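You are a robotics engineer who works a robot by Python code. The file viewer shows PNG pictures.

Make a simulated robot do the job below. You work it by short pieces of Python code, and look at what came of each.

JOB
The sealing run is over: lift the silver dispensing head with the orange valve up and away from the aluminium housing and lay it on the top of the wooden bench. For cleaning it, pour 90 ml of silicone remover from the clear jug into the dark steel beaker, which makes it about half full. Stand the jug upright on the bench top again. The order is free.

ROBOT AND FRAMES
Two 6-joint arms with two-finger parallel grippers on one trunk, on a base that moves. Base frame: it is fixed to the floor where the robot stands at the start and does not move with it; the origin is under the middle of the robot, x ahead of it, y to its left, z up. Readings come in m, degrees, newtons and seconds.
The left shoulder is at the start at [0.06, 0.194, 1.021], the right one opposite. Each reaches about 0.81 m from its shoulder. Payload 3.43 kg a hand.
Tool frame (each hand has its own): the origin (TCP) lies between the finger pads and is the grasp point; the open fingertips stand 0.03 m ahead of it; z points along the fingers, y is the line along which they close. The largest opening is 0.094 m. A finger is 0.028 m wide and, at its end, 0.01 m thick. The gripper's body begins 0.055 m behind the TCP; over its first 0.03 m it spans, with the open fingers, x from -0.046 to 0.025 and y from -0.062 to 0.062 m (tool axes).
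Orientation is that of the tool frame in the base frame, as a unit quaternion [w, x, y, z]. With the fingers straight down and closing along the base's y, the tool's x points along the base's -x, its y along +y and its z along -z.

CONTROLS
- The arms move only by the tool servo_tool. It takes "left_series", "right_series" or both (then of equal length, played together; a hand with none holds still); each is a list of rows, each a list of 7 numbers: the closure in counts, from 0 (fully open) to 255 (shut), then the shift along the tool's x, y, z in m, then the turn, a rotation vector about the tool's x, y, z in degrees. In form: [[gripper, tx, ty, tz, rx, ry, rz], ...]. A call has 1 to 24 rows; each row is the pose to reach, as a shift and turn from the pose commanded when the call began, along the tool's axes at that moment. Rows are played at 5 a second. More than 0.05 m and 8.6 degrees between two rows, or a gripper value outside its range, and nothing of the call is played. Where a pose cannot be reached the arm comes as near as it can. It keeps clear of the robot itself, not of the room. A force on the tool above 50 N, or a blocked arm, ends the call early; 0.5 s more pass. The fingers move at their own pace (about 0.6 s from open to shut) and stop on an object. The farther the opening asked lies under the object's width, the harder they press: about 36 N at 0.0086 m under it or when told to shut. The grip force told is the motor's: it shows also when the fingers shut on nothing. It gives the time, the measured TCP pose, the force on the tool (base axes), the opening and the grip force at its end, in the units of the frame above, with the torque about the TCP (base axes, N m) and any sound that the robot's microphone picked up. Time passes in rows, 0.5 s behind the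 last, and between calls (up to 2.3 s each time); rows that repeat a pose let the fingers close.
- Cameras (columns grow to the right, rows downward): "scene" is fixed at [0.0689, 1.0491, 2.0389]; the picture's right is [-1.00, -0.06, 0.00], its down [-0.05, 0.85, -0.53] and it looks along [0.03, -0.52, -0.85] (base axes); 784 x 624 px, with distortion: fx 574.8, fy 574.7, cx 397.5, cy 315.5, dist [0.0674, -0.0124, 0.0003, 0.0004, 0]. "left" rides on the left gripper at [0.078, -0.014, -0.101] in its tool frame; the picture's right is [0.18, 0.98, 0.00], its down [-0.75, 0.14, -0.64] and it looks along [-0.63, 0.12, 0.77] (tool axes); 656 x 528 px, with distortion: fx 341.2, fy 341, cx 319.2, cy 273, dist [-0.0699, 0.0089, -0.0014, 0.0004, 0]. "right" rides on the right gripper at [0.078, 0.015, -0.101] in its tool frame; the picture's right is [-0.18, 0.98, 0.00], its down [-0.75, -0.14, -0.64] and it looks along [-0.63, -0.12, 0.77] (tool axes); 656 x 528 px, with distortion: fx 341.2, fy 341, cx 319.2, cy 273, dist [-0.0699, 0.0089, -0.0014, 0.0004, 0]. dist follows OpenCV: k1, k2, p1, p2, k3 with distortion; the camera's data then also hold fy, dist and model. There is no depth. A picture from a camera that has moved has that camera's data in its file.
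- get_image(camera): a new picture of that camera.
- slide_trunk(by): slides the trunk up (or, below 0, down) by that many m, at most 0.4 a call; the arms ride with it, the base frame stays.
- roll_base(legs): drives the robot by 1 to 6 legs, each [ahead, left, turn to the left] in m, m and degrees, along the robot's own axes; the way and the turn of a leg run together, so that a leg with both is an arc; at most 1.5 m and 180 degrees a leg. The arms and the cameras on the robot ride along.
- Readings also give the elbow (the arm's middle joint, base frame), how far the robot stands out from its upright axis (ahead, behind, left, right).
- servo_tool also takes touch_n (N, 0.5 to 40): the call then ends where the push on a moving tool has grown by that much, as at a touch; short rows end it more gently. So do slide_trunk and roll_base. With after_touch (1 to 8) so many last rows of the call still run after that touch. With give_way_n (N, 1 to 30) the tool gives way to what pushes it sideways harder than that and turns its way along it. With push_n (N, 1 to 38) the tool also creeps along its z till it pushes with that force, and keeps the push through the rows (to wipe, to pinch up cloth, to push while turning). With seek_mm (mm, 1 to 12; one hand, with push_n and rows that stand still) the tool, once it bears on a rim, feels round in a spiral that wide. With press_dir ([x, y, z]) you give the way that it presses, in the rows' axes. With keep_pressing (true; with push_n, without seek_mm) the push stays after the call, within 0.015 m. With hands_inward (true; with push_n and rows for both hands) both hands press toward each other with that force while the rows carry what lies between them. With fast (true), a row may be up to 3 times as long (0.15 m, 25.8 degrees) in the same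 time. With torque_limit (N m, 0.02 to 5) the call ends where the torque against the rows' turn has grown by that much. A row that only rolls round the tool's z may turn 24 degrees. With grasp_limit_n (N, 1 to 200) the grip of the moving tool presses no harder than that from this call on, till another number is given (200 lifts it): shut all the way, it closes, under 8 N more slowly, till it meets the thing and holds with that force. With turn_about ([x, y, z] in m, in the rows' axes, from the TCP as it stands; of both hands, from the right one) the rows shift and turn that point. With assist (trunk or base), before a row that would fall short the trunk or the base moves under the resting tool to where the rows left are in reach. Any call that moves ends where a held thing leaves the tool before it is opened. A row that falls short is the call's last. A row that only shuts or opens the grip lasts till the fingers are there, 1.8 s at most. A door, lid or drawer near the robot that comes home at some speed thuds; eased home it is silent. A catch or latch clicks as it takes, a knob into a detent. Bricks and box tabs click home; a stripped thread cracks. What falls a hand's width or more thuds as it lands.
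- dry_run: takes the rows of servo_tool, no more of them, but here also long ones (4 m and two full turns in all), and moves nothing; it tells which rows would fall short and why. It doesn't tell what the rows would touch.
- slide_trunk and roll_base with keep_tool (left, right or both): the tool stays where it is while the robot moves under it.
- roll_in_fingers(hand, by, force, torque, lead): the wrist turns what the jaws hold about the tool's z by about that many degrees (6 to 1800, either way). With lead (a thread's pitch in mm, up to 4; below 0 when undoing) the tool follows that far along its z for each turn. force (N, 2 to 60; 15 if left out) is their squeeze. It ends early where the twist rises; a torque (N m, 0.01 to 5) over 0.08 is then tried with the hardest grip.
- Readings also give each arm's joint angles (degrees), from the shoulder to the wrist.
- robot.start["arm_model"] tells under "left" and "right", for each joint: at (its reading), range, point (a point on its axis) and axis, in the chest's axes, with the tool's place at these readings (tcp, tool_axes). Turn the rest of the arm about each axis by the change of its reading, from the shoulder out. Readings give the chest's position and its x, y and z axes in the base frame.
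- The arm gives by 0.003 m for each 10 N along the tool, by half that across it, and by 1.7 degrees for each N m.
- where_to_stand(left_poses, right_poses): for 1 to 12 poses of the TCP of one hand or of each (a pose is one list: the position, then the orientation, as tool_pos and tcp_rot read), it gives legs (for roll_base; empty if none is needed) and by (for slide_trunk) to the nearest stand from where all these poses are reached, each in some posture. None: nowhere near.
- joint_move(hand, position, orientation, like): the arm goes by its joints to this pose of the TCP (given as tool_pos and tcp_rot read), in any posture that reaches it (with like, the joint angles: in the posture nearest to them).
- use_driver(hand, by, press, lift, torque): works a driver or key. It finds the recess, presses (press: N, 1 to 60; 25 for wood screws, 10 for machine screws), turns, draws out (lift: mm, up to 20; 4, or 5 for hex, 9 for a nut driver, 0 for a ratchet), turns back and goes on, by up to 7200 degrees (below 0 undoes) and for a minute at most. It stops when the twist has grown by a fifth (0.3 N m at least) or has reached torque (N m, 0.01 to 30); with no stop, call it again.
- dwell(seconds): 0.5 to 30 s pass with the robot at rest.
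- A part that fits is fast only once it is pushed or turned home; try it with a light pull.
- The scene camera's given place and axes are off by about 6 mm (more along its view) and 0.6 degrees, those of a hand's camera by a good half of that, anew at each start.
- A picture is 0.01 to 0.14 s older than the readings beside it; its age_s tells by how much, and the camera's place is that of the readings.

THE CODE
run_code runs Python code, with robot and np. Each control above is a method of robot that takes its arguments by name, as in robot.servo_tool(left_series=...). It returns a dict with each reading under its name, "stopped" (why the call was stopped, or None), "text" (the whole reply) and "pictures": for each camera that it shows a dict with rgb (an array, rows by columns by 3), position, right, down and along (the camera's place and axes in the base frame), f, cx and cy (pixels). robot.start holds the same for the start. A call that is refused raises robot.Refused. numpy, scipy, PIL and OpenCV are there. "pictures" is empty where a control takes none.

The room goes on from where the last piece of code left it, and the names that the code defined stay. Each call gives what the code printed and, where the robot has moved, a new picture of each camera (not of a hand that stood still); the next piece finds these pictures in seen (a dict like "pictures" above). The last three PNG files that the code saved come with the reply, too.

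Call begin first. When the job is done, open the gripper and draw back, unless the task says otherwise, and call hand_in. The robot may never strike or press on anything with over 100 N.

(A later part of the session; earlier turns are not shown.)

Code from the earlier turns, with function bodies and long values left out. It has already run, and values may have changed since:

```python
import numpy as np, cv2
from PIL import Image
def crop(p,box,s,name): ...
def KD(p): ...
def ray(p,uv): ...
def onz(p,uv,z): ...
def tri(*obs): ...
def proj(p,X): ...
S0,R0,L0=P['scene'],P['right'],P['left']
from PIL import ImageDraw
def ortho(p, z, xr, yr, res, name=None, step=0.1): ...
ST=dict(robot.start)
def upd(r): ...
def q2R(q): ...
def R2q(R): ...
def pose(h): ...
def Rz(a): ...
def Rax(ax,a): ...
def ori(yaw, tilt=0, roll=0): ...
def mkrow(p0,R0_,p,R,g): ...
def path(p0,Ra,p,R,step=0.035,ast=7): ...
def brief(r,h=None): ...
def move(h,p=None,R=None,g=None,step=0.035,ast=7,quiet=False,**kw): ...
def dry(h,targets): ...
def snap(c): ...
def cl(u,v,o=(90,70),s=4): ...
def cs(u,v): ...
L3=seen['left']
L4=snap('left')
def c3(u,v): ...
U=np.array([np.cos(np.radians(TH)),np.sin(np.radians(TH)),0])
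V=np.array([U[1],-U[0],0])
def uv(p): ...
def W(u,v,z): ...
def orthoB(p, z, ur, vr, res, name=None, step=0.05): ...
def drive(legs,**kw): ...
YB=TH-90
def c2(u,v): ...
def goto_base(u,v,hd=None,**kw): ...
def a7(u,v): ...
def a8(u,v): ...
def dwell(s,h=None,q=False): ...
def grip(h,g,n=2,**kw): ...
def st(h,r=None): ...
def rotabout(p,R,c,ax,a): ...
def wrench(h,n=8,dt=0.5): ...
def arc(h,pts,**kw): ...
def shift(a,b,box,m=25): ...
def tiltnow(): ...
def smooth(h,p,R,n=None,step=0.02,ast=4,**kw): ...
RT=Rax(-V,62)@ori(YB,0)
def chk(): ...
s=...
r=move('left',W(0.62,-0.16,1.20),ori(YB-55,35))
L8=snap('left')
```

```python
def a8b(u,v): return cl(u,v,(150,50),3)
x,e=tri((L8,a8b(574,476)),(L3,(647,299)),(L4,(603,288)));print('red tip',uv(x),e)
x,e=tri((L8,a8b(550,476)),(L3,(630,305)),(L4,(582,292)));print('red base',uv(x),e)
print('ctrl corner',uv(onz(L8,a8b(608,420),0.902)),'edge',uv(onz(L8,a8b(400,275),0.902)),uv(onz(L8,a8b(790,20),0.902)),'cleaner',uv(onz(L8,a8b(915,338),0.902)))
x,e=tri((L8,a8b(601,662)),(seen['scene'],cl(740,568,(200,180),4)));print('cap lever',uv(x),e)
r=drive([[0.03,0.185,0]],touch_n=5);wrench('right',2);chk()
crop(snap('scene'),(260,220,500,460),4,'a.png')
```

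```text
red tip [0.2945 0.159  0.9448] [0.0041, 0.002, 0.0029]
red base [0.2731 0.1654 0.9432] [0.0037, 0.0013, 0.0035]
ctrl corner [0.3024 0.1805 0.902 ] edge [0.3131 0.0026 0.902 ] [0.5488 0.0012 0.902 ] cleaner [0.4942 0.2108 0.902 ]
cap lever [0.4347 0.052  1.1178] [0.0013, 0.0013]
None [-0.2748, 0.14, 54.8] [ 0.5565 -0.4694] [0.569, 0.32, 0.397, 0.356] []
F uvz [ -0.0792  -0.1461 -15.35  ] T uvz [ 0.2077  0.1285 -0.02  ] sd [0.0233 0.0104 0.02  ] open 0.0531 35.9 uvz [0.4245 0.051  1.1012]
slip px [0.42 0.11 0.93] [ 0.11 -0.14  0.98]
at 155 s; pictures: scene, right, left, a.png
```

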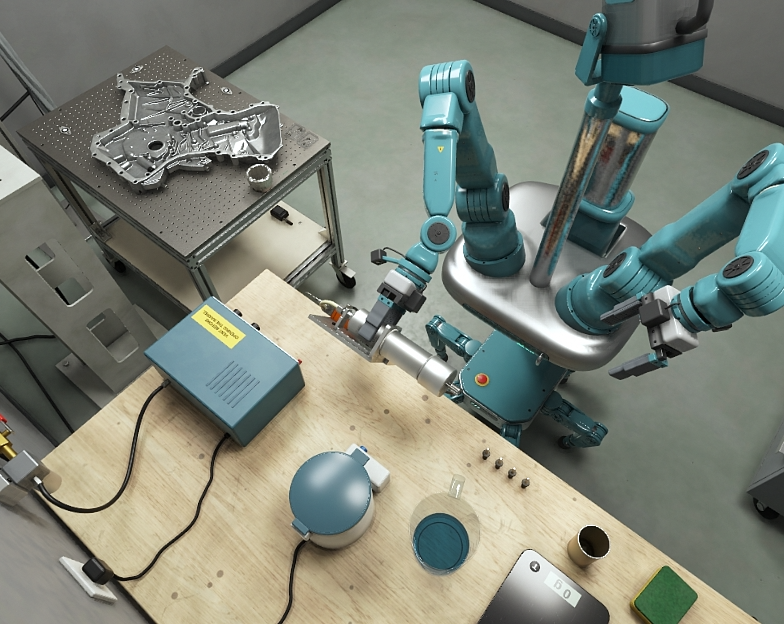

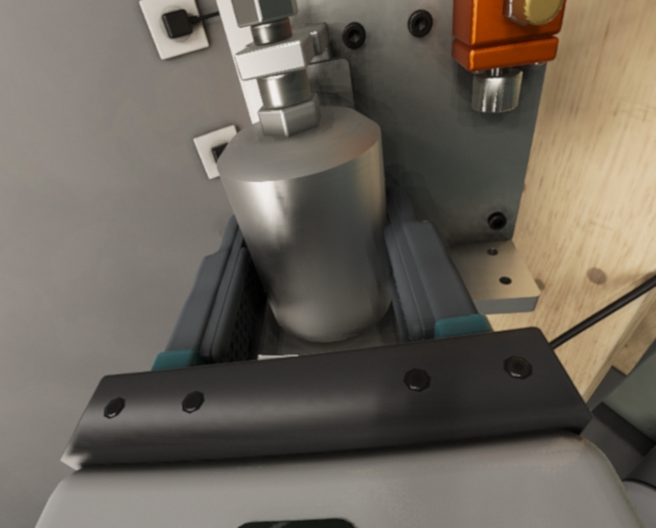

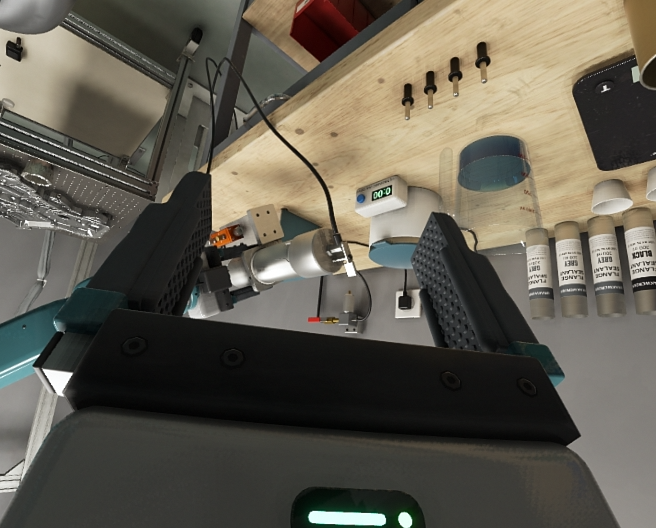

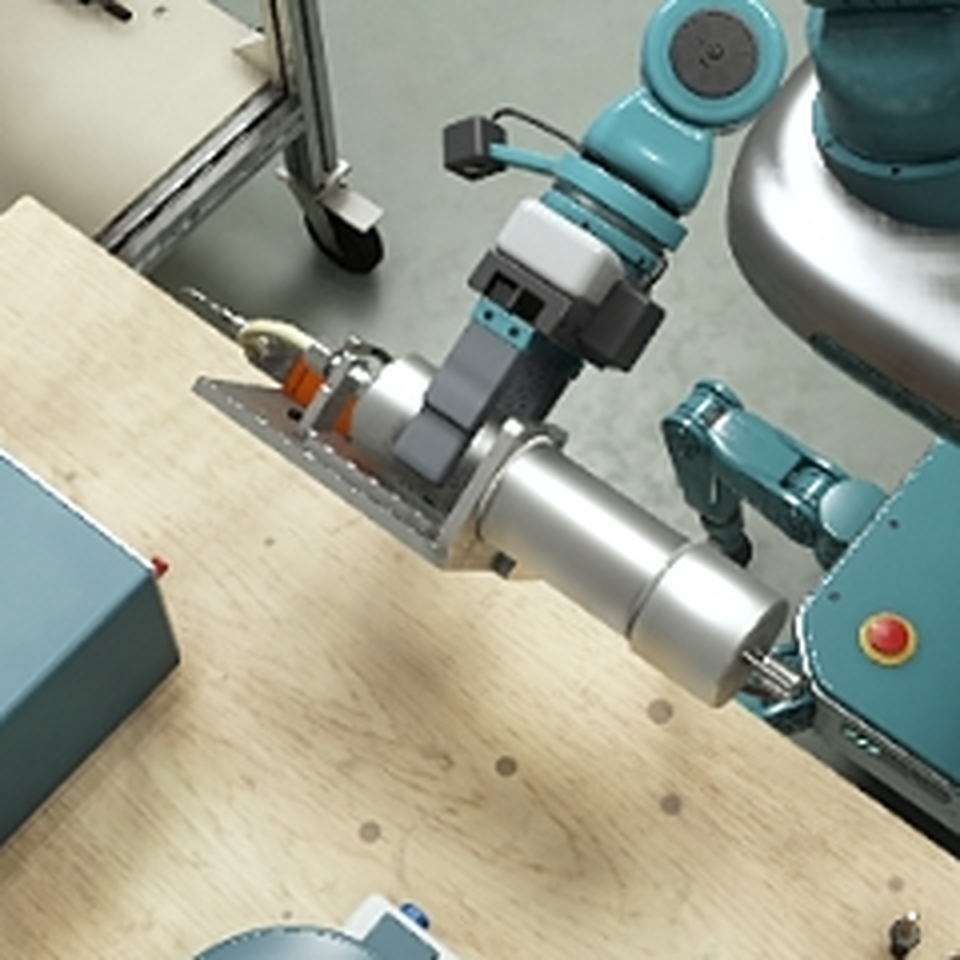

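```python
Et=np.array([0,0.089,0.055])
def Rhead(th): return Rz(90)@Rax(-V,th)@ori(YB,0)
def headpose(th,ez,eu=0.437,ev=0.037):
    R=Rhead(th); return W(eu,ev,ez)-R@Et,R
print(uv(headpose(45,0.902)[0]),uv(headpose(0,0.902)[0]))
dry('right',[headpose(45,0.93),headpose(45,0.90),headpose(20,0.90),headpose(0,0.90),(headpose(0,0.9)[0]+[0,0,0.12],Rhead(0))])
r=smooth('right',*headpose(45,0.925),step=0.01,ast=2.5);wrench('right',2);s,s2=chk()
if max(abs(s[:2]))<2 and not r['stopped']:
    r=move('right',*headpose(45,0.892),step=0.0015,touch_n=2.0);wrench('right',3);chk()
    p,R=pose('right');print('E',uv(p+R@Et))
```

```text
[0.437  0.061  1.0038] [0.437 0.126 0.957]
every row is in reach
uvz [0.4359 0.0613 1.0267] F [-0.1, -0.1, -15.6] T [0.01, 0.11, 0.04] open 0.0531 gf 36.1 None []
F uvz [ -0.2987  -0.2049 -15.225 ] T uvz [0.0637 0.0897 0.04  ] sd [0.   0.   0.01] open 0.0531 36.1 uvz [0.436  0.0614 1.0269]
slip px [ 0.5  -0.06  0.91] [ 0.36 -0.08  0.96]
right pos [0.1299, 0.504, 1.0026] q [-0.364, 0.881, -0.281, 0.114] F [1.1, 0.2, -14.4] T [0.03, 0.17, 0.02] open 0.0531 gf 35.8 J [-19.2, 20.4, 0.0, 120.1, -93.9, 27.3, 4.6]
  t 163.4 stopped stopped in row 20 (right hand): the force on the tool changed by as much as was asked; the commanded pose now lies on the row's line, as far along as the tool got | ["right joints allow a turn about the tool's z of: [160.0, -170.0]", 'robot x, y, heading: [-0.2749, 0.1402, 54.8]', 'chest position: [-0.2755, 0.1353, 1.0231]', "stopped in row 20 (right hand): the force on the tool changed by as much as was asked; the commanded pose now lies on the row's line, as far along as the tool got"]
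F uvz [ -0.2386  -0.1576 -15.16  ] T uvz [0.0396 0.1191 0.03  ] sd [0.0184 0.0039 0.0082] open 0.0531 36.0 uvz [0.4372 0.0617 1.0027]
slip px [ 0.48 -0.04  0.91] [ 0.31 -0.09  0.96]
E [0.4374 0.0375 0.9009]
at 165 s; pictures: scene, right
```

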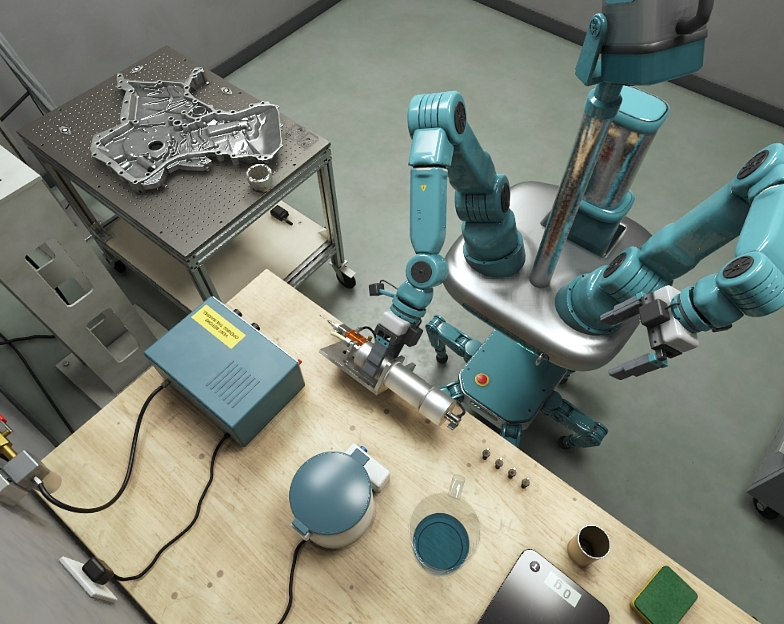

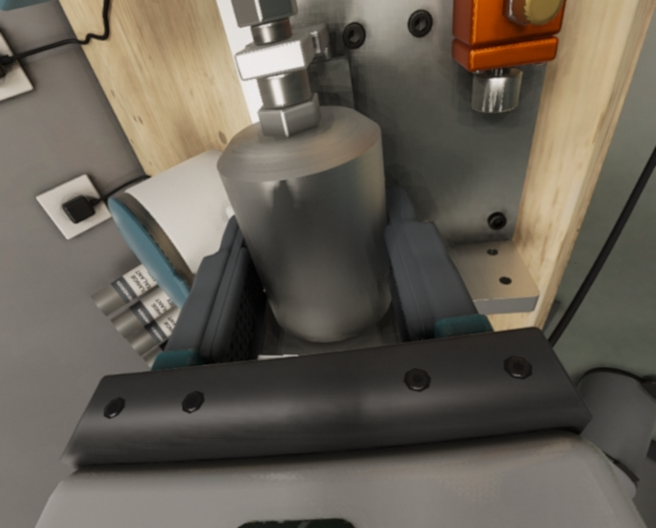

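```python
def nudge(h,d,n=2,**kw):
    p0,Ra=pose(h);return arc(h,[(p0+np.array(d)*(i+1)/n,Ra) for i in range(n)],**kw)
for i in range(6):
    nudge('right',[0,0,-0.0012]);F,T=wrench('right',2)
    if F[2]>-13.5: break
p,R=pose('right');E2=p+R@Et;print('E',uv(E2));chk()
if F[2]>-13.5:
    p0,Ra=pose('right')
    r=arc('right',[rotabout(p0,Ra,E2,U,a) for a in np.linspace(1.5,22,14)]) if (Rax(U,10)@Ra)[2,2]<Ra[2,2] else arc('right',[rotabout(p0,Ra,E2,-U,a) for a in np.linspace(1.5,22,14)])
    wrench('right',3);chk();print(tiltnow())
```

```text
uvz [0.4364 0.0606 1.0027] F [0.5, 1.4, -9.5] T [0.08, 0.11, -0.01] open 0.0531 gf 36.1 None []
F uvz [ 1.1724  2.1355 -7.675 ] T uvz [ 0.0584  0.0996 -0.035 ] sd [0.0053 0.0099 0.025 ] open 0.0531 36.0 uvz [0.4363 0.0605 1.0026]
E [0.4365 0.0367 0.9007]
slip px [ 0.43 -0.05  0.91] [ 0.3  -0.08  0.96]
uvz [0.4359 0.0972 0.9845] F [0.2, -1.6, -14.0] T [-0.03, 0.01, -0.01] open 0.0531 gf 35.4 None []
F uvz [  0.1641  -0.3331 -13.97  ] T uvz [-0.0623  0.0851  0.05  ] sd [0.0403 0.0627 0.0163] open 0.0531 36.2 uvz [0.4363 0.0968 0.9847]
slip px [-2.6   0.05  0.94] [-1.41 -1.09  0.95]
23.24580694857429
at 171 s; pictures: scene, right
```

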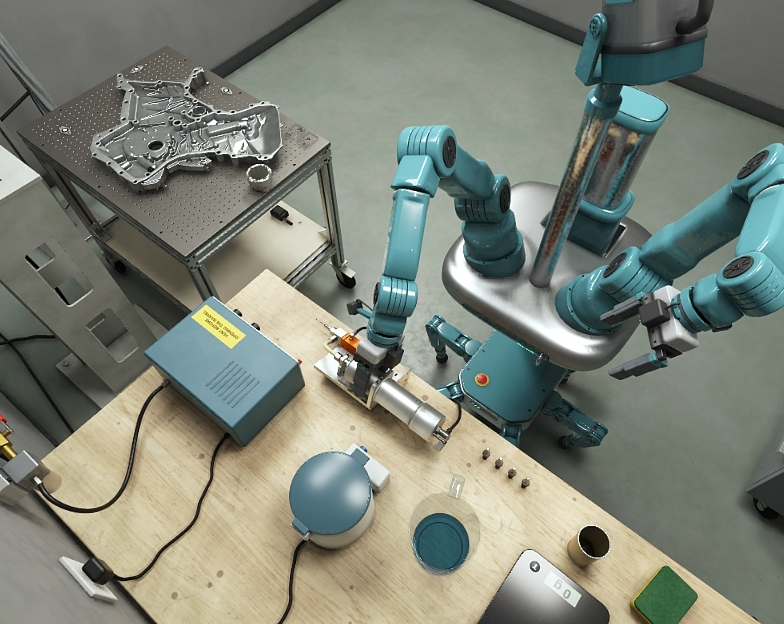

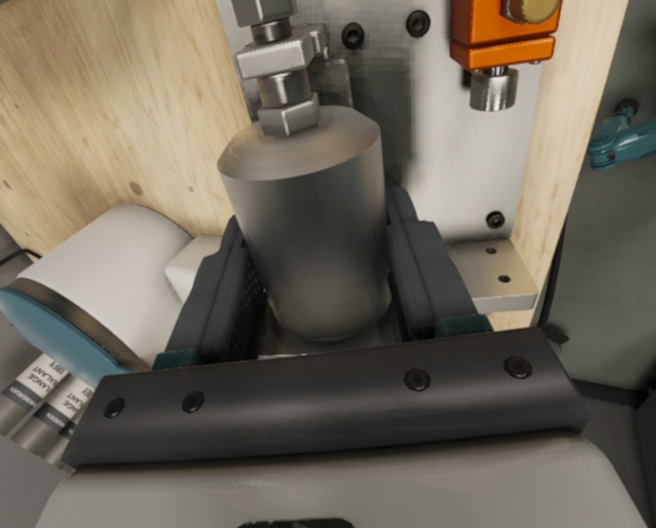

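```python
sg=1 if (Rax(U,10)@pose('right')[1])[2,2]<pose('right')[1][2,2] else -1
p0,Ra=pose('right');E2=p0+Ra@Et;print(uv(E2))
r=arc('right',[(lambda t:(t[0]-np.array([0,0,0.001*min(1,a/5)]),t[1]))(rotabout(p0,Ra,E2,sg*U,a)) for a in np.linspace(1.4,17,12)])
F,T=wrench('right',2);chk();print(tiltnow())
for i in range(7):
    if F[2]>-3: break
    p0,Ra=pose('right')
    r=arc('right',[rotabout(p0,Ra,p0+Ra@Et,sg*U,a) for a in (0.5,1.0,1.5)])
    F,T=wrench('right',2);print(tiltnow())
chk()
```

```text
[0.4364 0.0368 0.899 ]
uvz [0.4368 0.1189 0.9627] F [-0.1, 0.2, -15.5] T [0.35, -0.06, 0.04] open 0.0531 gf 35.9 None []
F uvz [ -0.1968  -0.2773 -15.215 ] T uvz [-0.3224  0.1246  0.035 ] sd [0.0256 0.0243 0.005 ] open 0.0531 35.6 uvz [0.4364 0.1189 0.9624]
slip px [-2.1  -0.27  0.87] [-1.95 -1.24  0.96]
5.732180236863694
uvz [0.4363 0.1211 0.961 ] F [-0.1, 0.3, -14.7] T [0.36, -0.13, 0.03] open 0.0531 gf 35.6 None []
F uvz [ -0.0288   0.1063 -14.955 ] T uvz [-0.3504  0.1629  0.015 ] sd [0.0047 0.0279 0.005 ] open 0.0531 35.5 uvz [0.436  0.121  0.9608]
4.38535854564826
uvz [0.4351 0.1226 0.9601] F [0.5, -0.5, -8.1] T [0.57, -0.18, 0.05] open 0.0531 gf 36.4 None []
F uvz [-2.8119  0.1503 -7.2   ] T uvz [-0.5652  0.0762  0.05  ] sd [0.0117 0.0267 0.01  ] open 0.0531 36.1 uvz [0.4351 0.1225 0.9601]
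3.4920905285873607
uvz [0.4358 0.1239 0.9609] F [1.8, -1.7, -1.7] T [0.59, -0.32, -0.01] open 0.0531 gf 36.0 None []
F uvz [-2.9884 -1.0918 -1.88  ] T uvz [-0.611  0.029  0.01 ] sd [0.0099 0.0053 0.    ] open 0.0532 36.1 uvz [0.4358 0.124  0.9609]
2.0510421391048137
slip px [-5.35  0.18  0.79] [-5.22 -3.35  0.94]
at 182 s; pictures: scene, right
```

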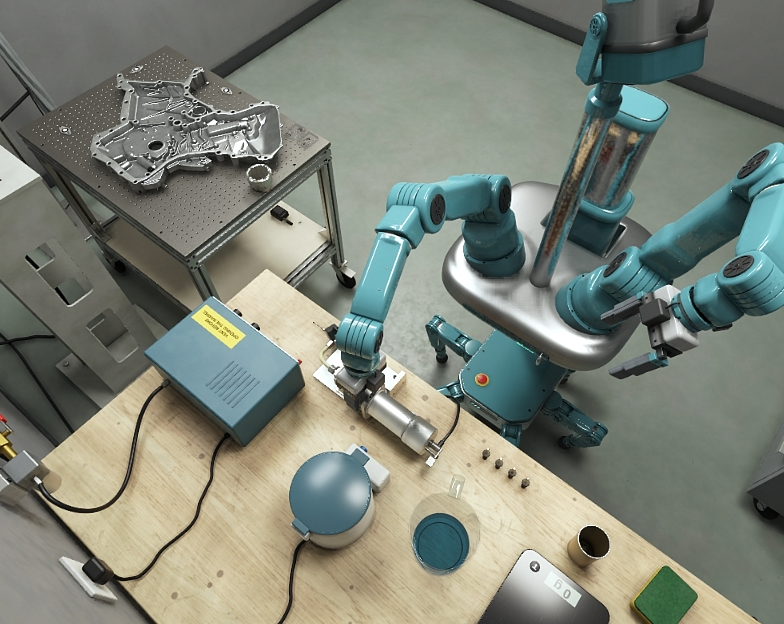

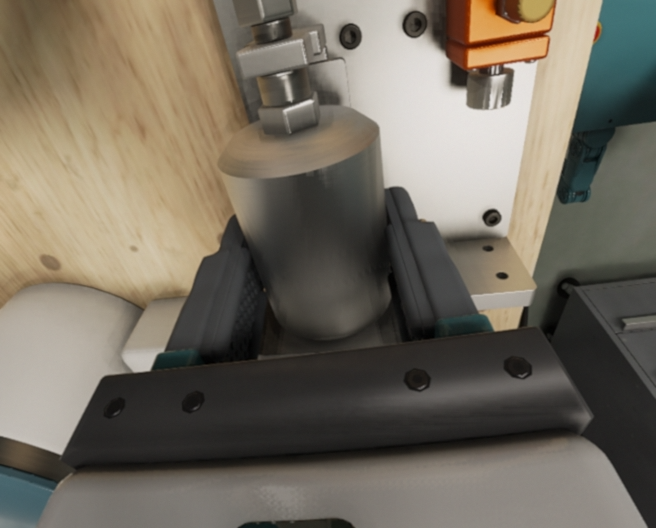

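```python
r=grip('right',118,4);wrench('right',2)
r=grip('right',40,4);wrench('right',2)
p0,Ra=pose('right')
r=move('right',p0+[0,0,0.06],step=0.008,touch_n=5)
if not r['stopped']:
    r=move('right',p0+[0,0,0.2]-0.08*V,step=0.03,g=0)
crop(snap('scene'),(260,280,500,500),4,'a.png')
orthoB(snap('scene'),0.91,(0.1,0.85),(-0.1,0.35),0.0006,'b.png',0.05)
```

```text
right pos [0.1663, 0.555, 0.9652] q [-0.012, 0.952, -0.306, 0.01] F [1.7, 0.5, -4.7] T [0.0, -0.03, 0.21] open 0.0531 gf 10.6 J [-13.2, 51.0, 0.0, 58.8, -21.4, 74.5, -70.5]
  t 183.8 stopped None | ["right joints allow a turn about the tool's z of: [240.0, -100.0]", 'robot x, y, heading: [-0.2749, 0.1402, 54.8]', 'chest position: [-0.2756, 0.1355, 1.0232]']
F uvz [ 0.0633  2.3525 -3.895 ] T uvz [-0.0214 -0.0216 -0.01  ] sd [0.0075 0.0192 0.04  ] open 0.0531 10.9 uvz [0.4369 0.1242 0.9653]
right pos [0.1669, 0.5553, 0.9661] q [-0.013, 0.952, -0.306, 0.004] F [0.0, -0.5, -0.6] T [0.02, 0.03, 0.01] open 0.0796 gf 0.0 J [-13.0, 51.5, 0.0, 57.3, -20.5, 75.3, -71.2]
  t 187.7 stopped None | ["right joints allow a turn about the tool's z of: [240.0, -100.0]", 'robot x, y, heading: [-0.2749, 0.1402, 54.8]', 'chest position: [-0.276, 0.135, 1.0231]']
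F uvz [0.1429 0.2358 0.01  ] T uvz [ 0.0093 -0.0128  0.005 ] sd [0.0046 0.0151 0.005 ] open 0.0796 0.0 uvz [0.4366 0.1249 0.966 ]
right pos [0.1672, 0.5541, 1.0161] q [-0.013, 0.952, -0.306, 0.004] F [-0.6, -0.1, 1.0] T [-0.03, 0.02, 0.02] open 0.0796 gf 0.1 J [-14.7, 50.4, 0.0, 49.8, -19.8, 83.8, -72.7]
  t 191.6 stopped None | ["right joints allow a turn about the tool's z of: [240.0, -100.0]", 'robot x, y, heading: [-0.2749, 0.1402, 54.8]', 'chest position: [-0.276, 0.1352, 1.0231]']
right pos [0.1222, 0.4892, 1.1671] q [-0.014, 0.952, -0.306, 0.003] F [0.0, 0.3, -0.6] T [0.0, 0.02, 0.01] open 0.0937 gf 0.1 J [-22.7, 36.2, 0.0, 47.3, -19.4, 102.2, -70.7]
  t 193.3 stopped None | ["right joints allow a turn about the tool's z of: [240.0, -100.0]", 'robot x, y, heading: [-0.2749, 0.1402, 54.8]', 'chest position: [-0.2758, 0.1355, 1.0231]']
at 193 s; pictures: scene, right, a.png, b.png
```

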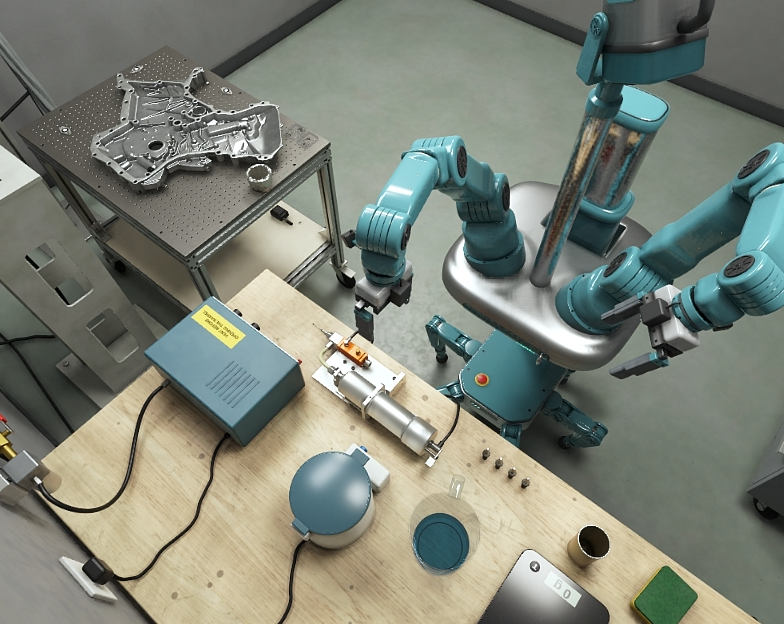

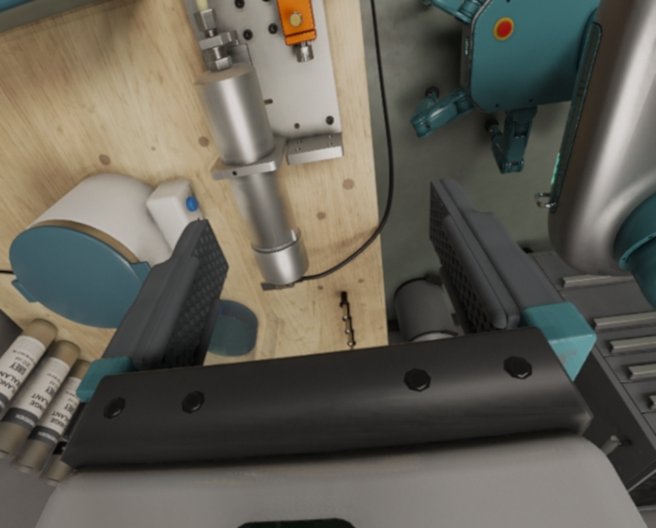

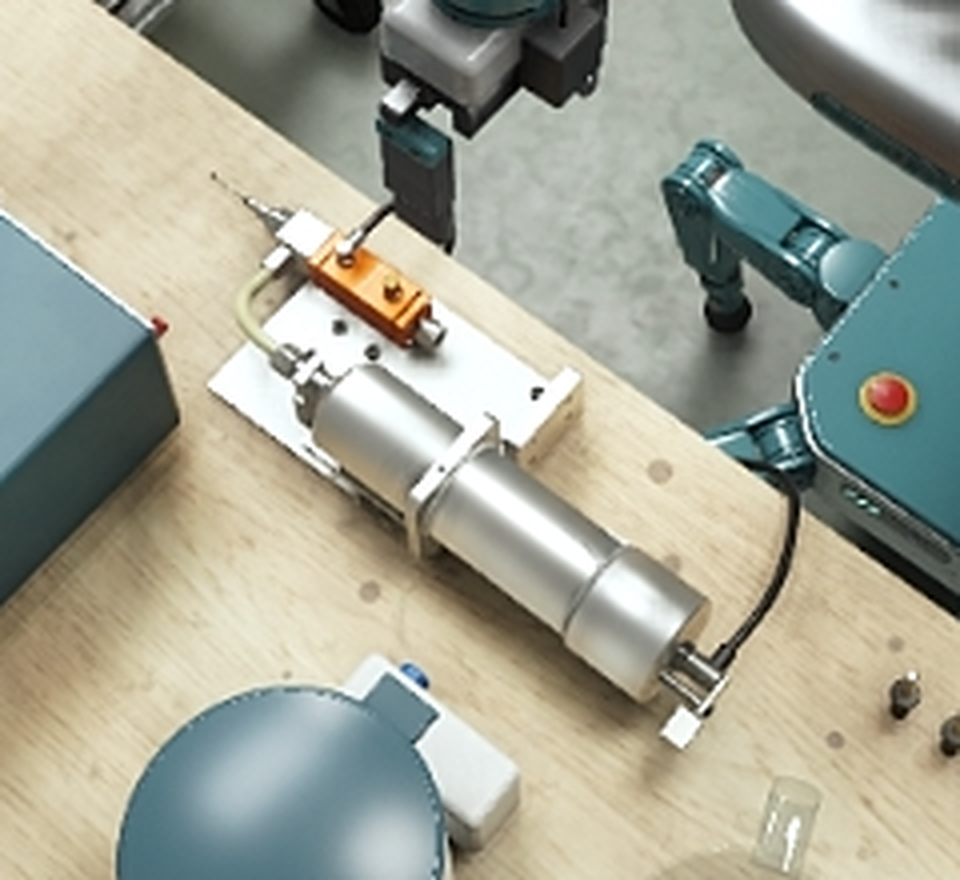

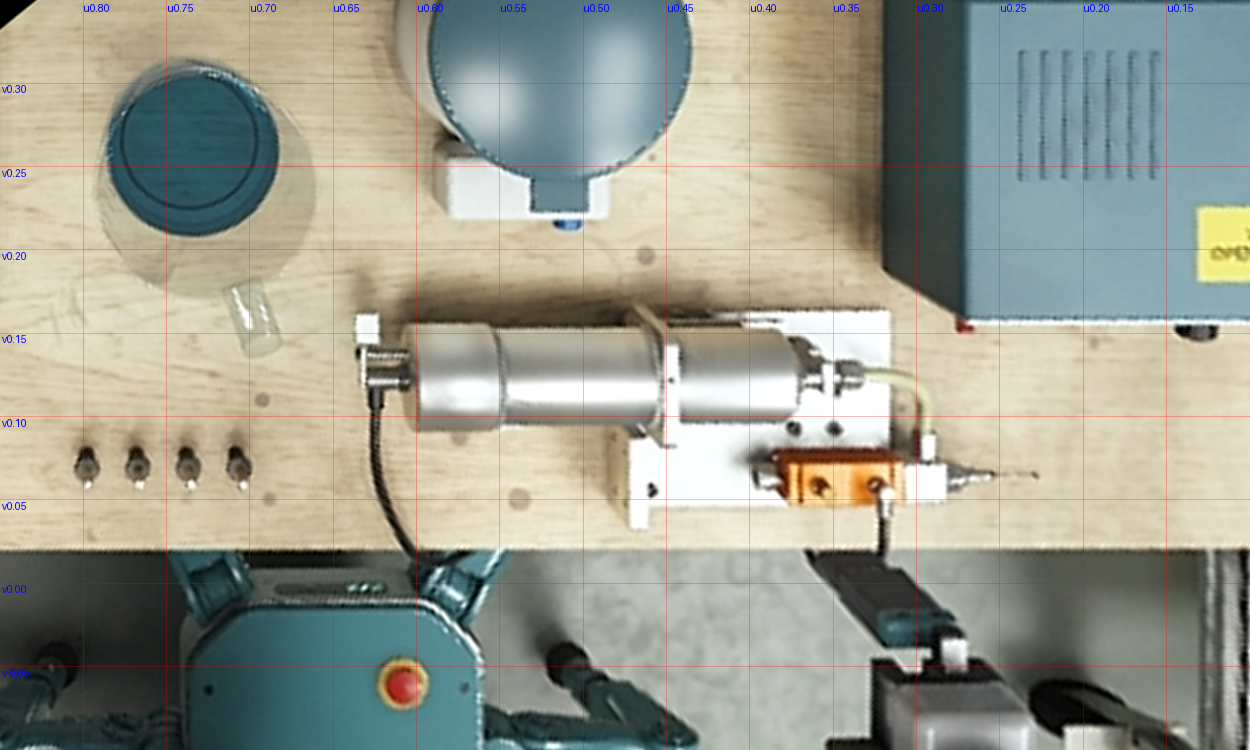

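```python
r=move('right',W(0.30,-0.08,1.22),ori(YB+20,10),quiet=True)
r=move('left',W(0.80,-0.10,1.22),ori(YB,20),quiet=True)
r=drive([[-0.03,0.2,0]])
dry('left',[(W(0.95,-0.0,1.12),ori(YB-15,30)),(W(0.90,0.08,1.10),ori(YB-45,45))])
r=move('left',W(0.95,-0.0,1.12),ori(YB-15,30))
J1=snap('left')
def rot180(p,box,s,name):
    im=Image.fromarray(p['rgb']).crop(box); im=im.resize((int(im.width*s),int(im.height*s)),Image.LANCZOS); im.save(name)
```

```text
None [-0.4567, 0.227, 54.3] [ 0.7552 -0.5038] [0.434, 0.303, 0.378, 0.361] []
every row is in reach
left pos [-0.327, 0.7536, 1.1211] q [0.244, -0.326, 0.909, 0.087] F [0.6, 0.3, 0.5] T [0.0, -0.01, 0.04] open 0.094 gf 0.1 J [-10.2, 6.3, 0.0, 99.4, -19.9, 48.6, -0.2]
  t 204.3 stopped None | ["left joints allow a turn about the tool's z of: [170.0, -170.0]", 'robot x, y, heading: [-0.4568, 0.2269, 54.3]', 'chest position: [-0.4552, 0.2264, 1.0222]']
at 204 s; pictures: scene, right, left
```

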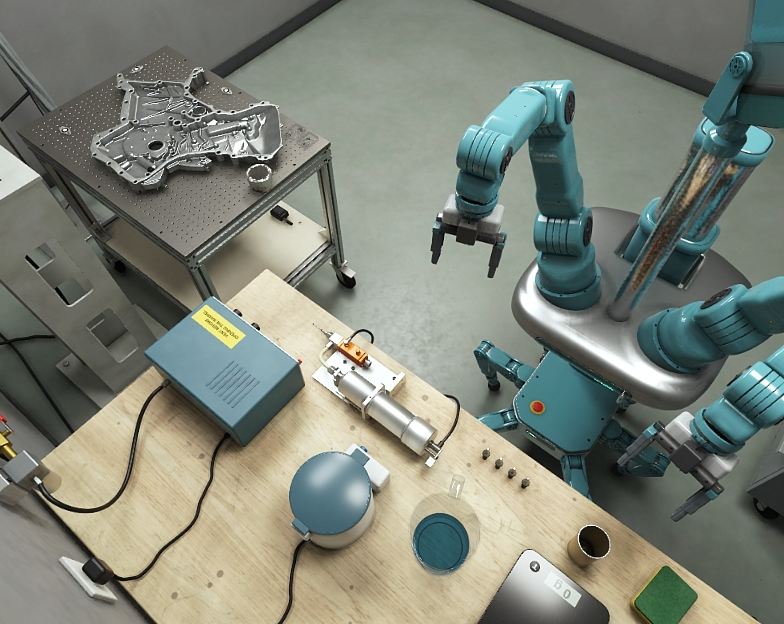

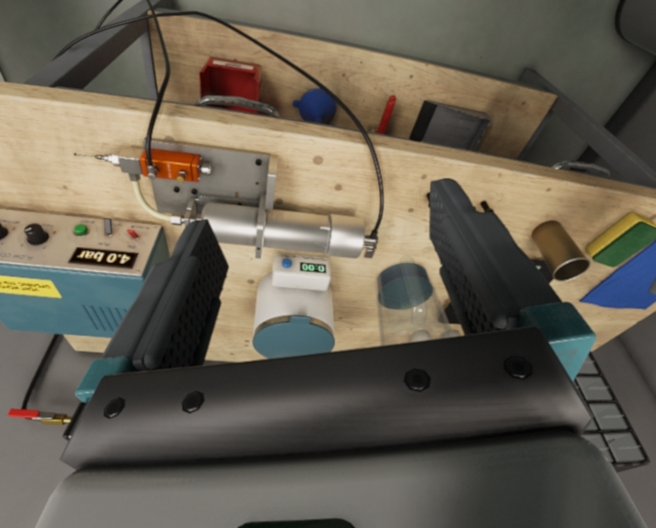

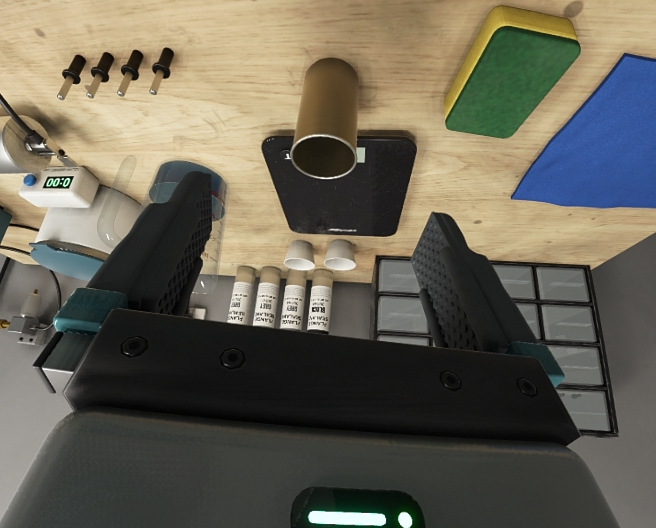

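```python
r=move('left',W(0.95,-0.0,1.16),ori(YB-15,30),quiet=True)
r=drive([[0.09,0.0,0]])
dry('left',[(W(0.90,0.16,1.08),ori(YB-60,40)),(W(0.90,0.22,1.05),ori(YB-80,50))])
```

```text
None [-0.3993, 0.3003, 54.3] [ 0.7508 -0.4108] [0.545, 0.312, 0.356, 0.358] []
every row is in reach
at 207 s; pictures: scene, right, left
```

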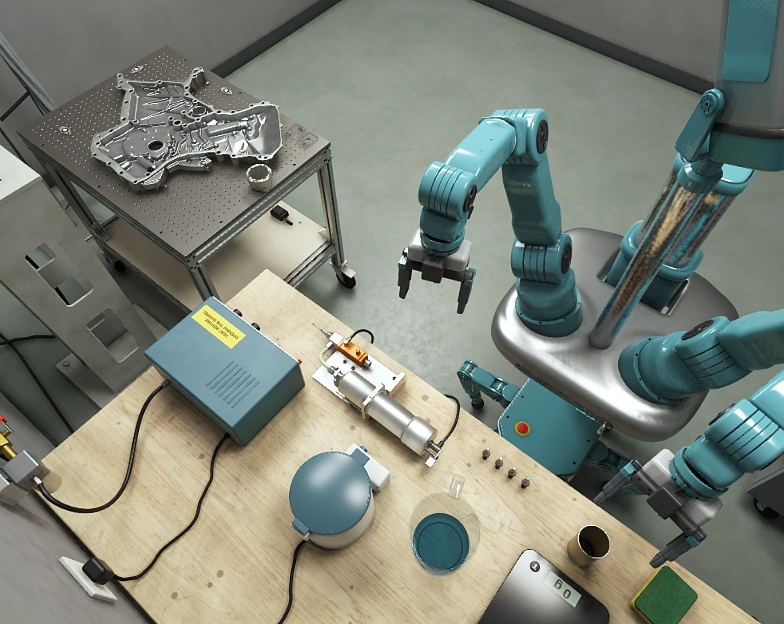

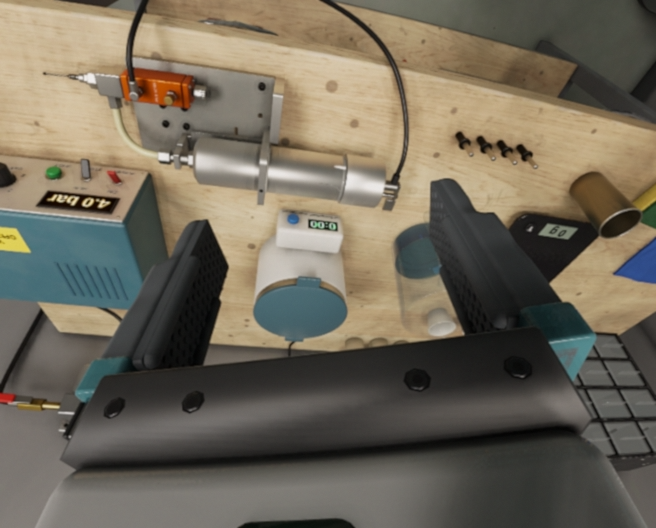

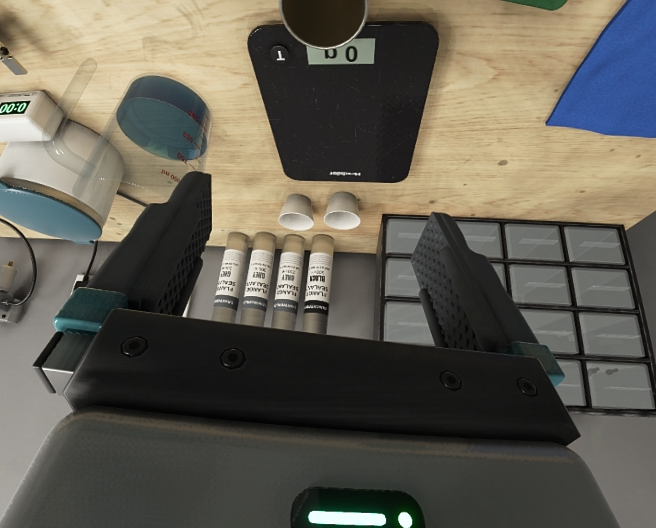

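```python
J2=seen['left']
r=move('left',W(0.90,0.18,1.10),ori(YB-65,35))
J3=snap('left')
r=move('left',W(0.88,0.235,1.04),ori(YB-85,50),step=0.02,ast=5)
J4=snap('left')
def up(p,box,s,name,gain=1):
    im=Image.fromarray(p['rgb']).crop(box); im=im.resize((int(im.width*s),int(im.height*s)),Image.LANCZOS); im.save(name)
crop(J3,(180,40,460,350),3.5,'a.png');crop(J4,(180,40,460,350),3.5,'b.png')
```

```text
left pos [-0.1812, 0.8654, 1.0984] q [0.3, 0.085, 0.95, -0.026] F [0.1, 0.0, 0.1] T [0.03, -0.02, -0.03] open 0.094 gf 0.1 J [-3.2, 31.0, 0.0, 67.1, 12.0, 67.2, -67.3]
  t 209.7 stopped None | ["left joints allow a turn about the tool's z of: [100.0, -240.0]", 'robot x, y, heading: [-0.3993, 0.3002, 54.3]', 'chest position: [-0.4002, 0.3024, 1.0223]']
left pos [-0.1282, 0.903, 1.0428] q [0.407, 0.239, 0.875, -0.11] F [1.1, 0.0, 0.7] T [0.03, 0.04, -0.02] open 0.094 gf 0.0 J [3.1, 59.6, 0.0, 28.7, 29.7, 89.1, -88.6]
  t 212.5 stopped None | ["left joints allow a turn about the tool's z of: [80.0, -260.0]", 'robot x, y, heading: [-0.3993, 0.3002, 54.3]', 'chest position: [-0.4001, 0.3024, 1.0223]']
at 213 s; pictures: scene, right, left, a.png, b.png
```

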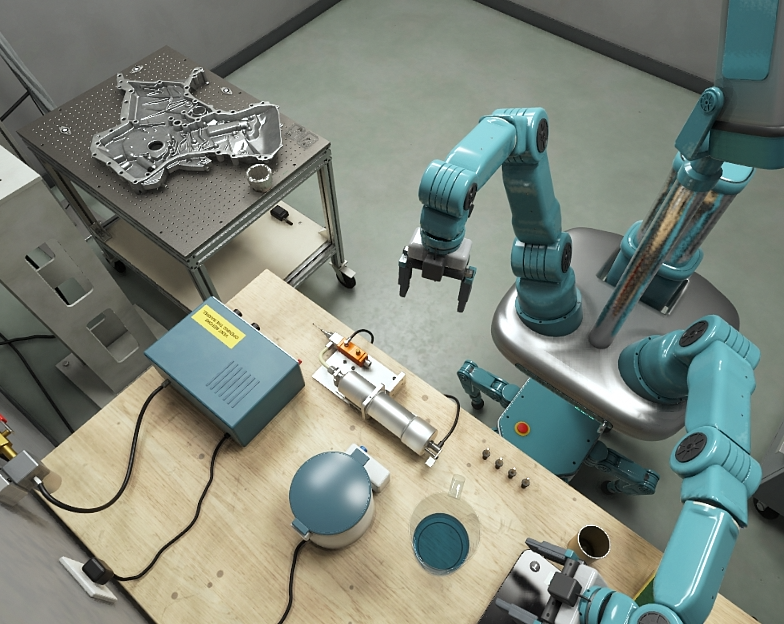

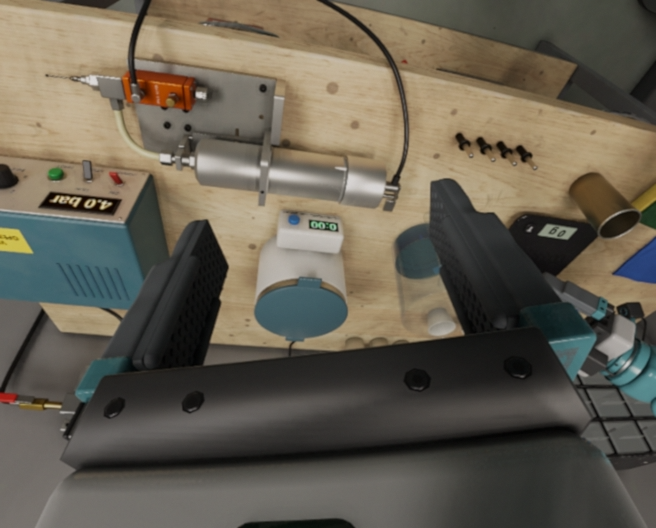

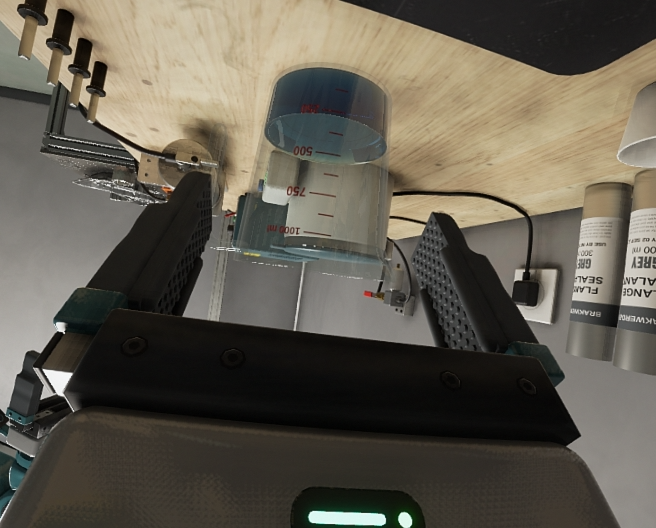

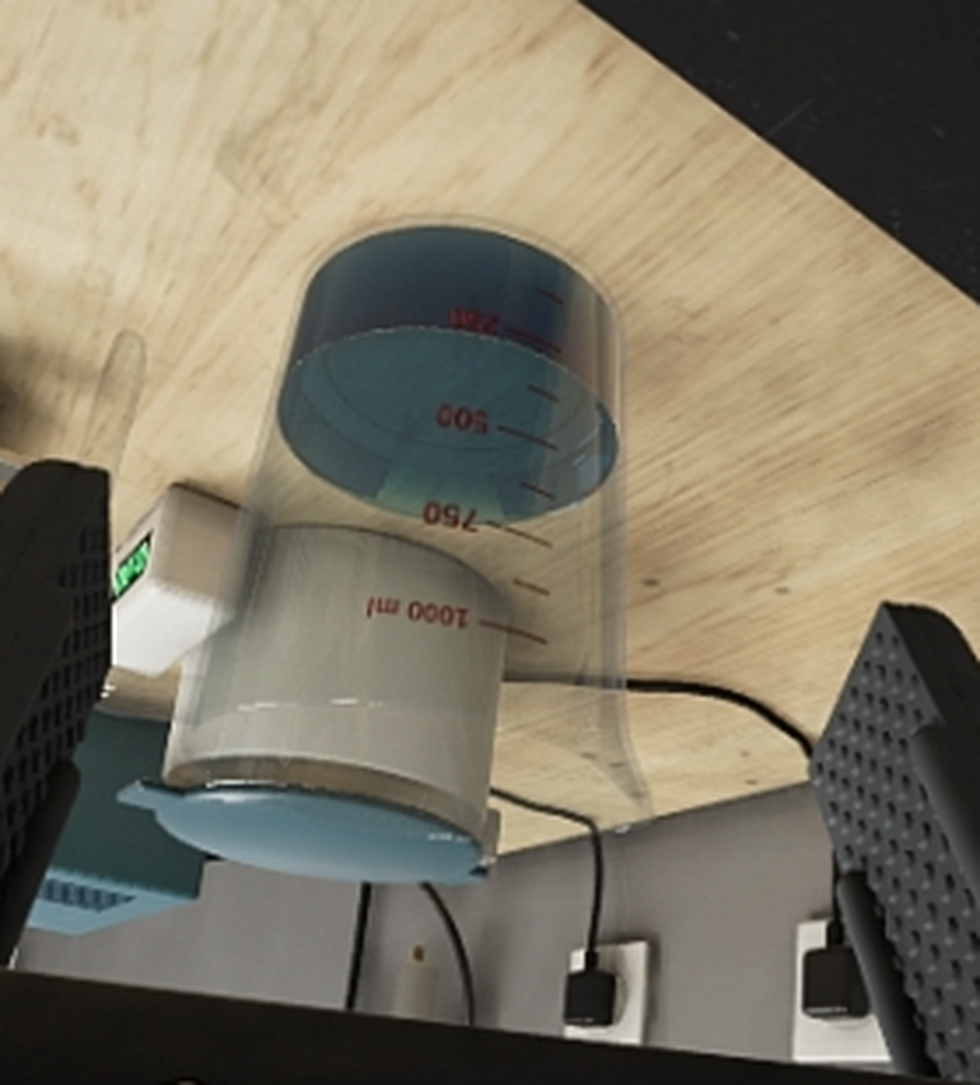

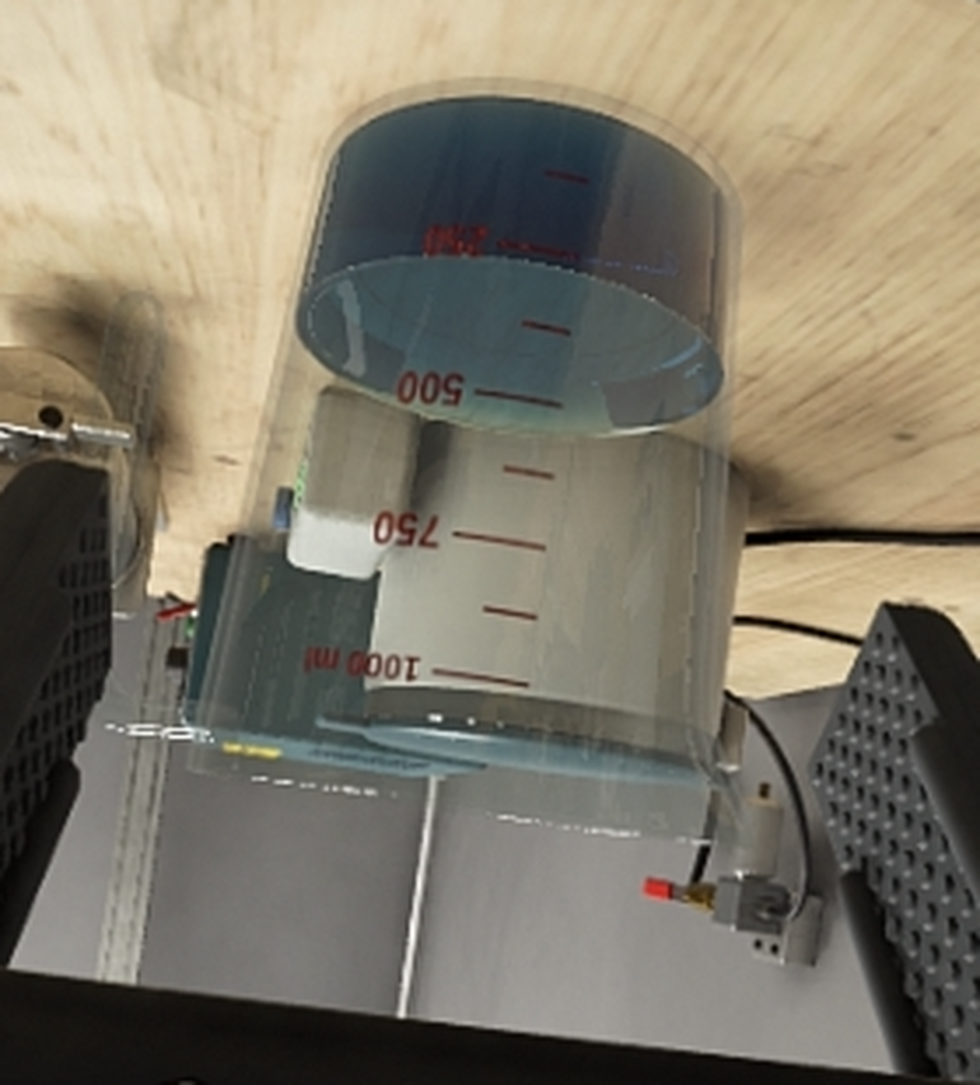

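```python
from scipy.optimize import least_squares
def cj(u,v): return cl(u,v,(180,40),3.5)
def fitcirc(obs,x0,fixz=None):
    def res(x):
        out=[]
        z=x[2] if fixz is None else fixz
        for p,pts in obs:
            a=np.linspace(0,2*np.pi,720)
            X=np.array([W(x[0]+x[3]*np.cos(t),x[1]+x[3]*np.sin(t),z) for t in a]);q=proj(p,X)
            for pt in pts:
                d=np.linalg.norm(q[:-1]-pt,axis=1);i=np.argmin(d);t=q[i+1]-q[i-1 if i else -2];t/=np.linalg.norm(t)
                out.append(np.cross(np.append(t,0),np.append(np.array(pt)-q[i],0))[2])
        if fixz is not None: out.append(x[2]-fixz)
        return np.array(out)
    s=least_squares(res,x0,diff_step=1e-4);print('circle',s.x,'rms px',np.sqrt(np.mean(s.fun**2)));return s.x
s4=[cj(*a) for a in [(298,316),(340,272),(450,254),(570,264),(660,300),(722,375),(690,418),(600,437),(480,422),(380,391),(320,352)]]
s3=[cj(*a) for a in [(279,402),(310,350),(400,326),(480,333),(570,366),(618,440),(590,495),(520,521),(400,510),(320,470)]]
surf=fitcirc([(J4,s4),(J3,s3)],[0.73,0.265,0.945,0.047])
b4=[cj(*a) for a in [(335,158),(390,112),(490,95),(600,112),(680,150),(718,195)]]
b3=[cj(*a) for a in [(310,280),(360,238),(440,226),(520,241),(580,280)]]
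bot=fitcirc([(J4,b4),(J3,b3)],[0.73,0.265,0.905,0.045])
for n,a,b in [('125',(536,289),(545,173)),('250',(505,330),(499,243)),('375',(527,387),(522,323)),('500',(497,428),(475,392)),('625',(521,484),(504,468)),('750',(486,522),(454,534)),('875',(514,580),(484,608)),('1000',(479,623),(433,671)),('1000b',(547,641),(528,685)),('500b',(557,448),(561,405))]:
    x,e=tri((J3,cj(*a)),(J4,cj(*b)));x=uv(x);print(n,x,e,np.hypot(*(x[:2]-surf[:2])),np.degrees(np.arctan2(x[1]-surf[1],x[0]-surf[0])))
def planeview(p,o,ex,ez,xr,zr,res,name=None,step=0.01,gain=1):
    zs=np.arange(zr[1],zr[0],-res); xs=np.arange(xr[0],xr[1],res)
    Z,X=np.meshgrid(zs,xs,indexing='ij')
    pts=o+X.reshape(-1,1)*ex+Z.reshape(-1,1)*ez
    R=np.array([p['right'],p['down'],p['along']]);c=(pts-np.array(p['position']))@R.T
    K,D=KD(p);x=c[:,0]/c[:,2];y=c[:,1]/c[:,2];r2=x*x+y*y
    rad=1+D[0]*r2+D[1]*r2*r2
    xd=x*rad+2*D[2]*x*y+D[3]*(r2+2*x*x);yd=y*rad+D[2]*(r2+2*y*y)+2*D[3]*x*y
    u=K[0,0]*xd+K[0,2];v=K[1,1]*yd+K[1,2];bad=(c[:,2]<=0)|(r2>2.5);u[bad]=-10
    im=cv2.remap(np.ascontiguousarray(p['rgb']),u.reshape(X.shape).astype('f4'),v.reshape(X.shape).astype('f4'),cv2.INTER_CUBIC)
    if gain!=1: im=(255*(im/255.)**(1/gain)).astype('u1')
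    im=Image.fromarray(im);d=ImageDraw.Draw(im,'RGBA')
    if step:
      for g in np.arange(np.ceil(zr[0]/step)*step,zr[1],step):
        r=(zr[1]-g)/res;d.line([(0,r),(im.width,r)],fill=(255,0,0,40));d.text((2,r),'%.3f'%g,fill=(0,0,255))
      for g in np.arange(np.ceil(xr[0]/step)*step,xr[1],step):
        cc=(g-xr[0])/res;d.line([(cc,0),(cc,im.height)],fill=(255,0,0,40));d.text((cc,2),'%.2f'%g,fill=(0,0,255))
    if name: im.save(name)
    return im
Zv=np.array([0,0,1.])
sp=0.2*U+0.98*V
planeview(J4,W(surf[0],surf[1],0),sp,Zv,(-0.13,0.1),(0.88,1.09),0.0002,'a.png')
orthoB(S0,1.052,(0.64,0.84),(0.13,0.38),0.00025,'b.png',0.02)
```

```text
circle [0.7314 0.2578 0.9383 0.0497] rms px 0.8652200684444991
circle [0.7278 0.2577 0.9023 0.0474] rms px 0.6872091228595957
125 [0.7809 0.251  0.9206] [0.0007, 0.0007] 0.04998923647413586 -7.911451628498584
250 [0.7785 0.2444 0.9355] [0.0005, 0.0005] 0.04903977617652212 -15.84741984532545
375 [0.7826 0.2505 0.9519] [0.0005, 0.0005] 0.05173181000658532 -8.152067570209748
500 [0.7819 0.2436 0.9668] [0.0004, 0.0004] 0.05247585292452527 -15.734136562229804
625 [0.7846 0.2507 0.9809] [0.0004, 0.0004] 0.05377574444508418 -7.6644944401443995
750 [0.7835 0.243  0.9944] [0.0008, 0.0008] 0.05422600246440115 -15.861857096472793
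875 [0.7871 0.2502 1.008 ] [0.0005, 0.0005] 0.05626974370299783 -7.792006807571456
1000 [0.7856 0.2428 1.021 ] [0.0003, 0.0003] 0.05629440574964028 -15.457953071922464
1000b [0.789 0.26  1.021] [0.0005, 0.0005] 0.05768713729777827 2.1864561953173265
500b [0.7854 0.2596 0.967 ] [0.0005, 0.0005] 0.05403573939005389 1.9075433806139417
at 213 s; pictures: a.png, b.png
```

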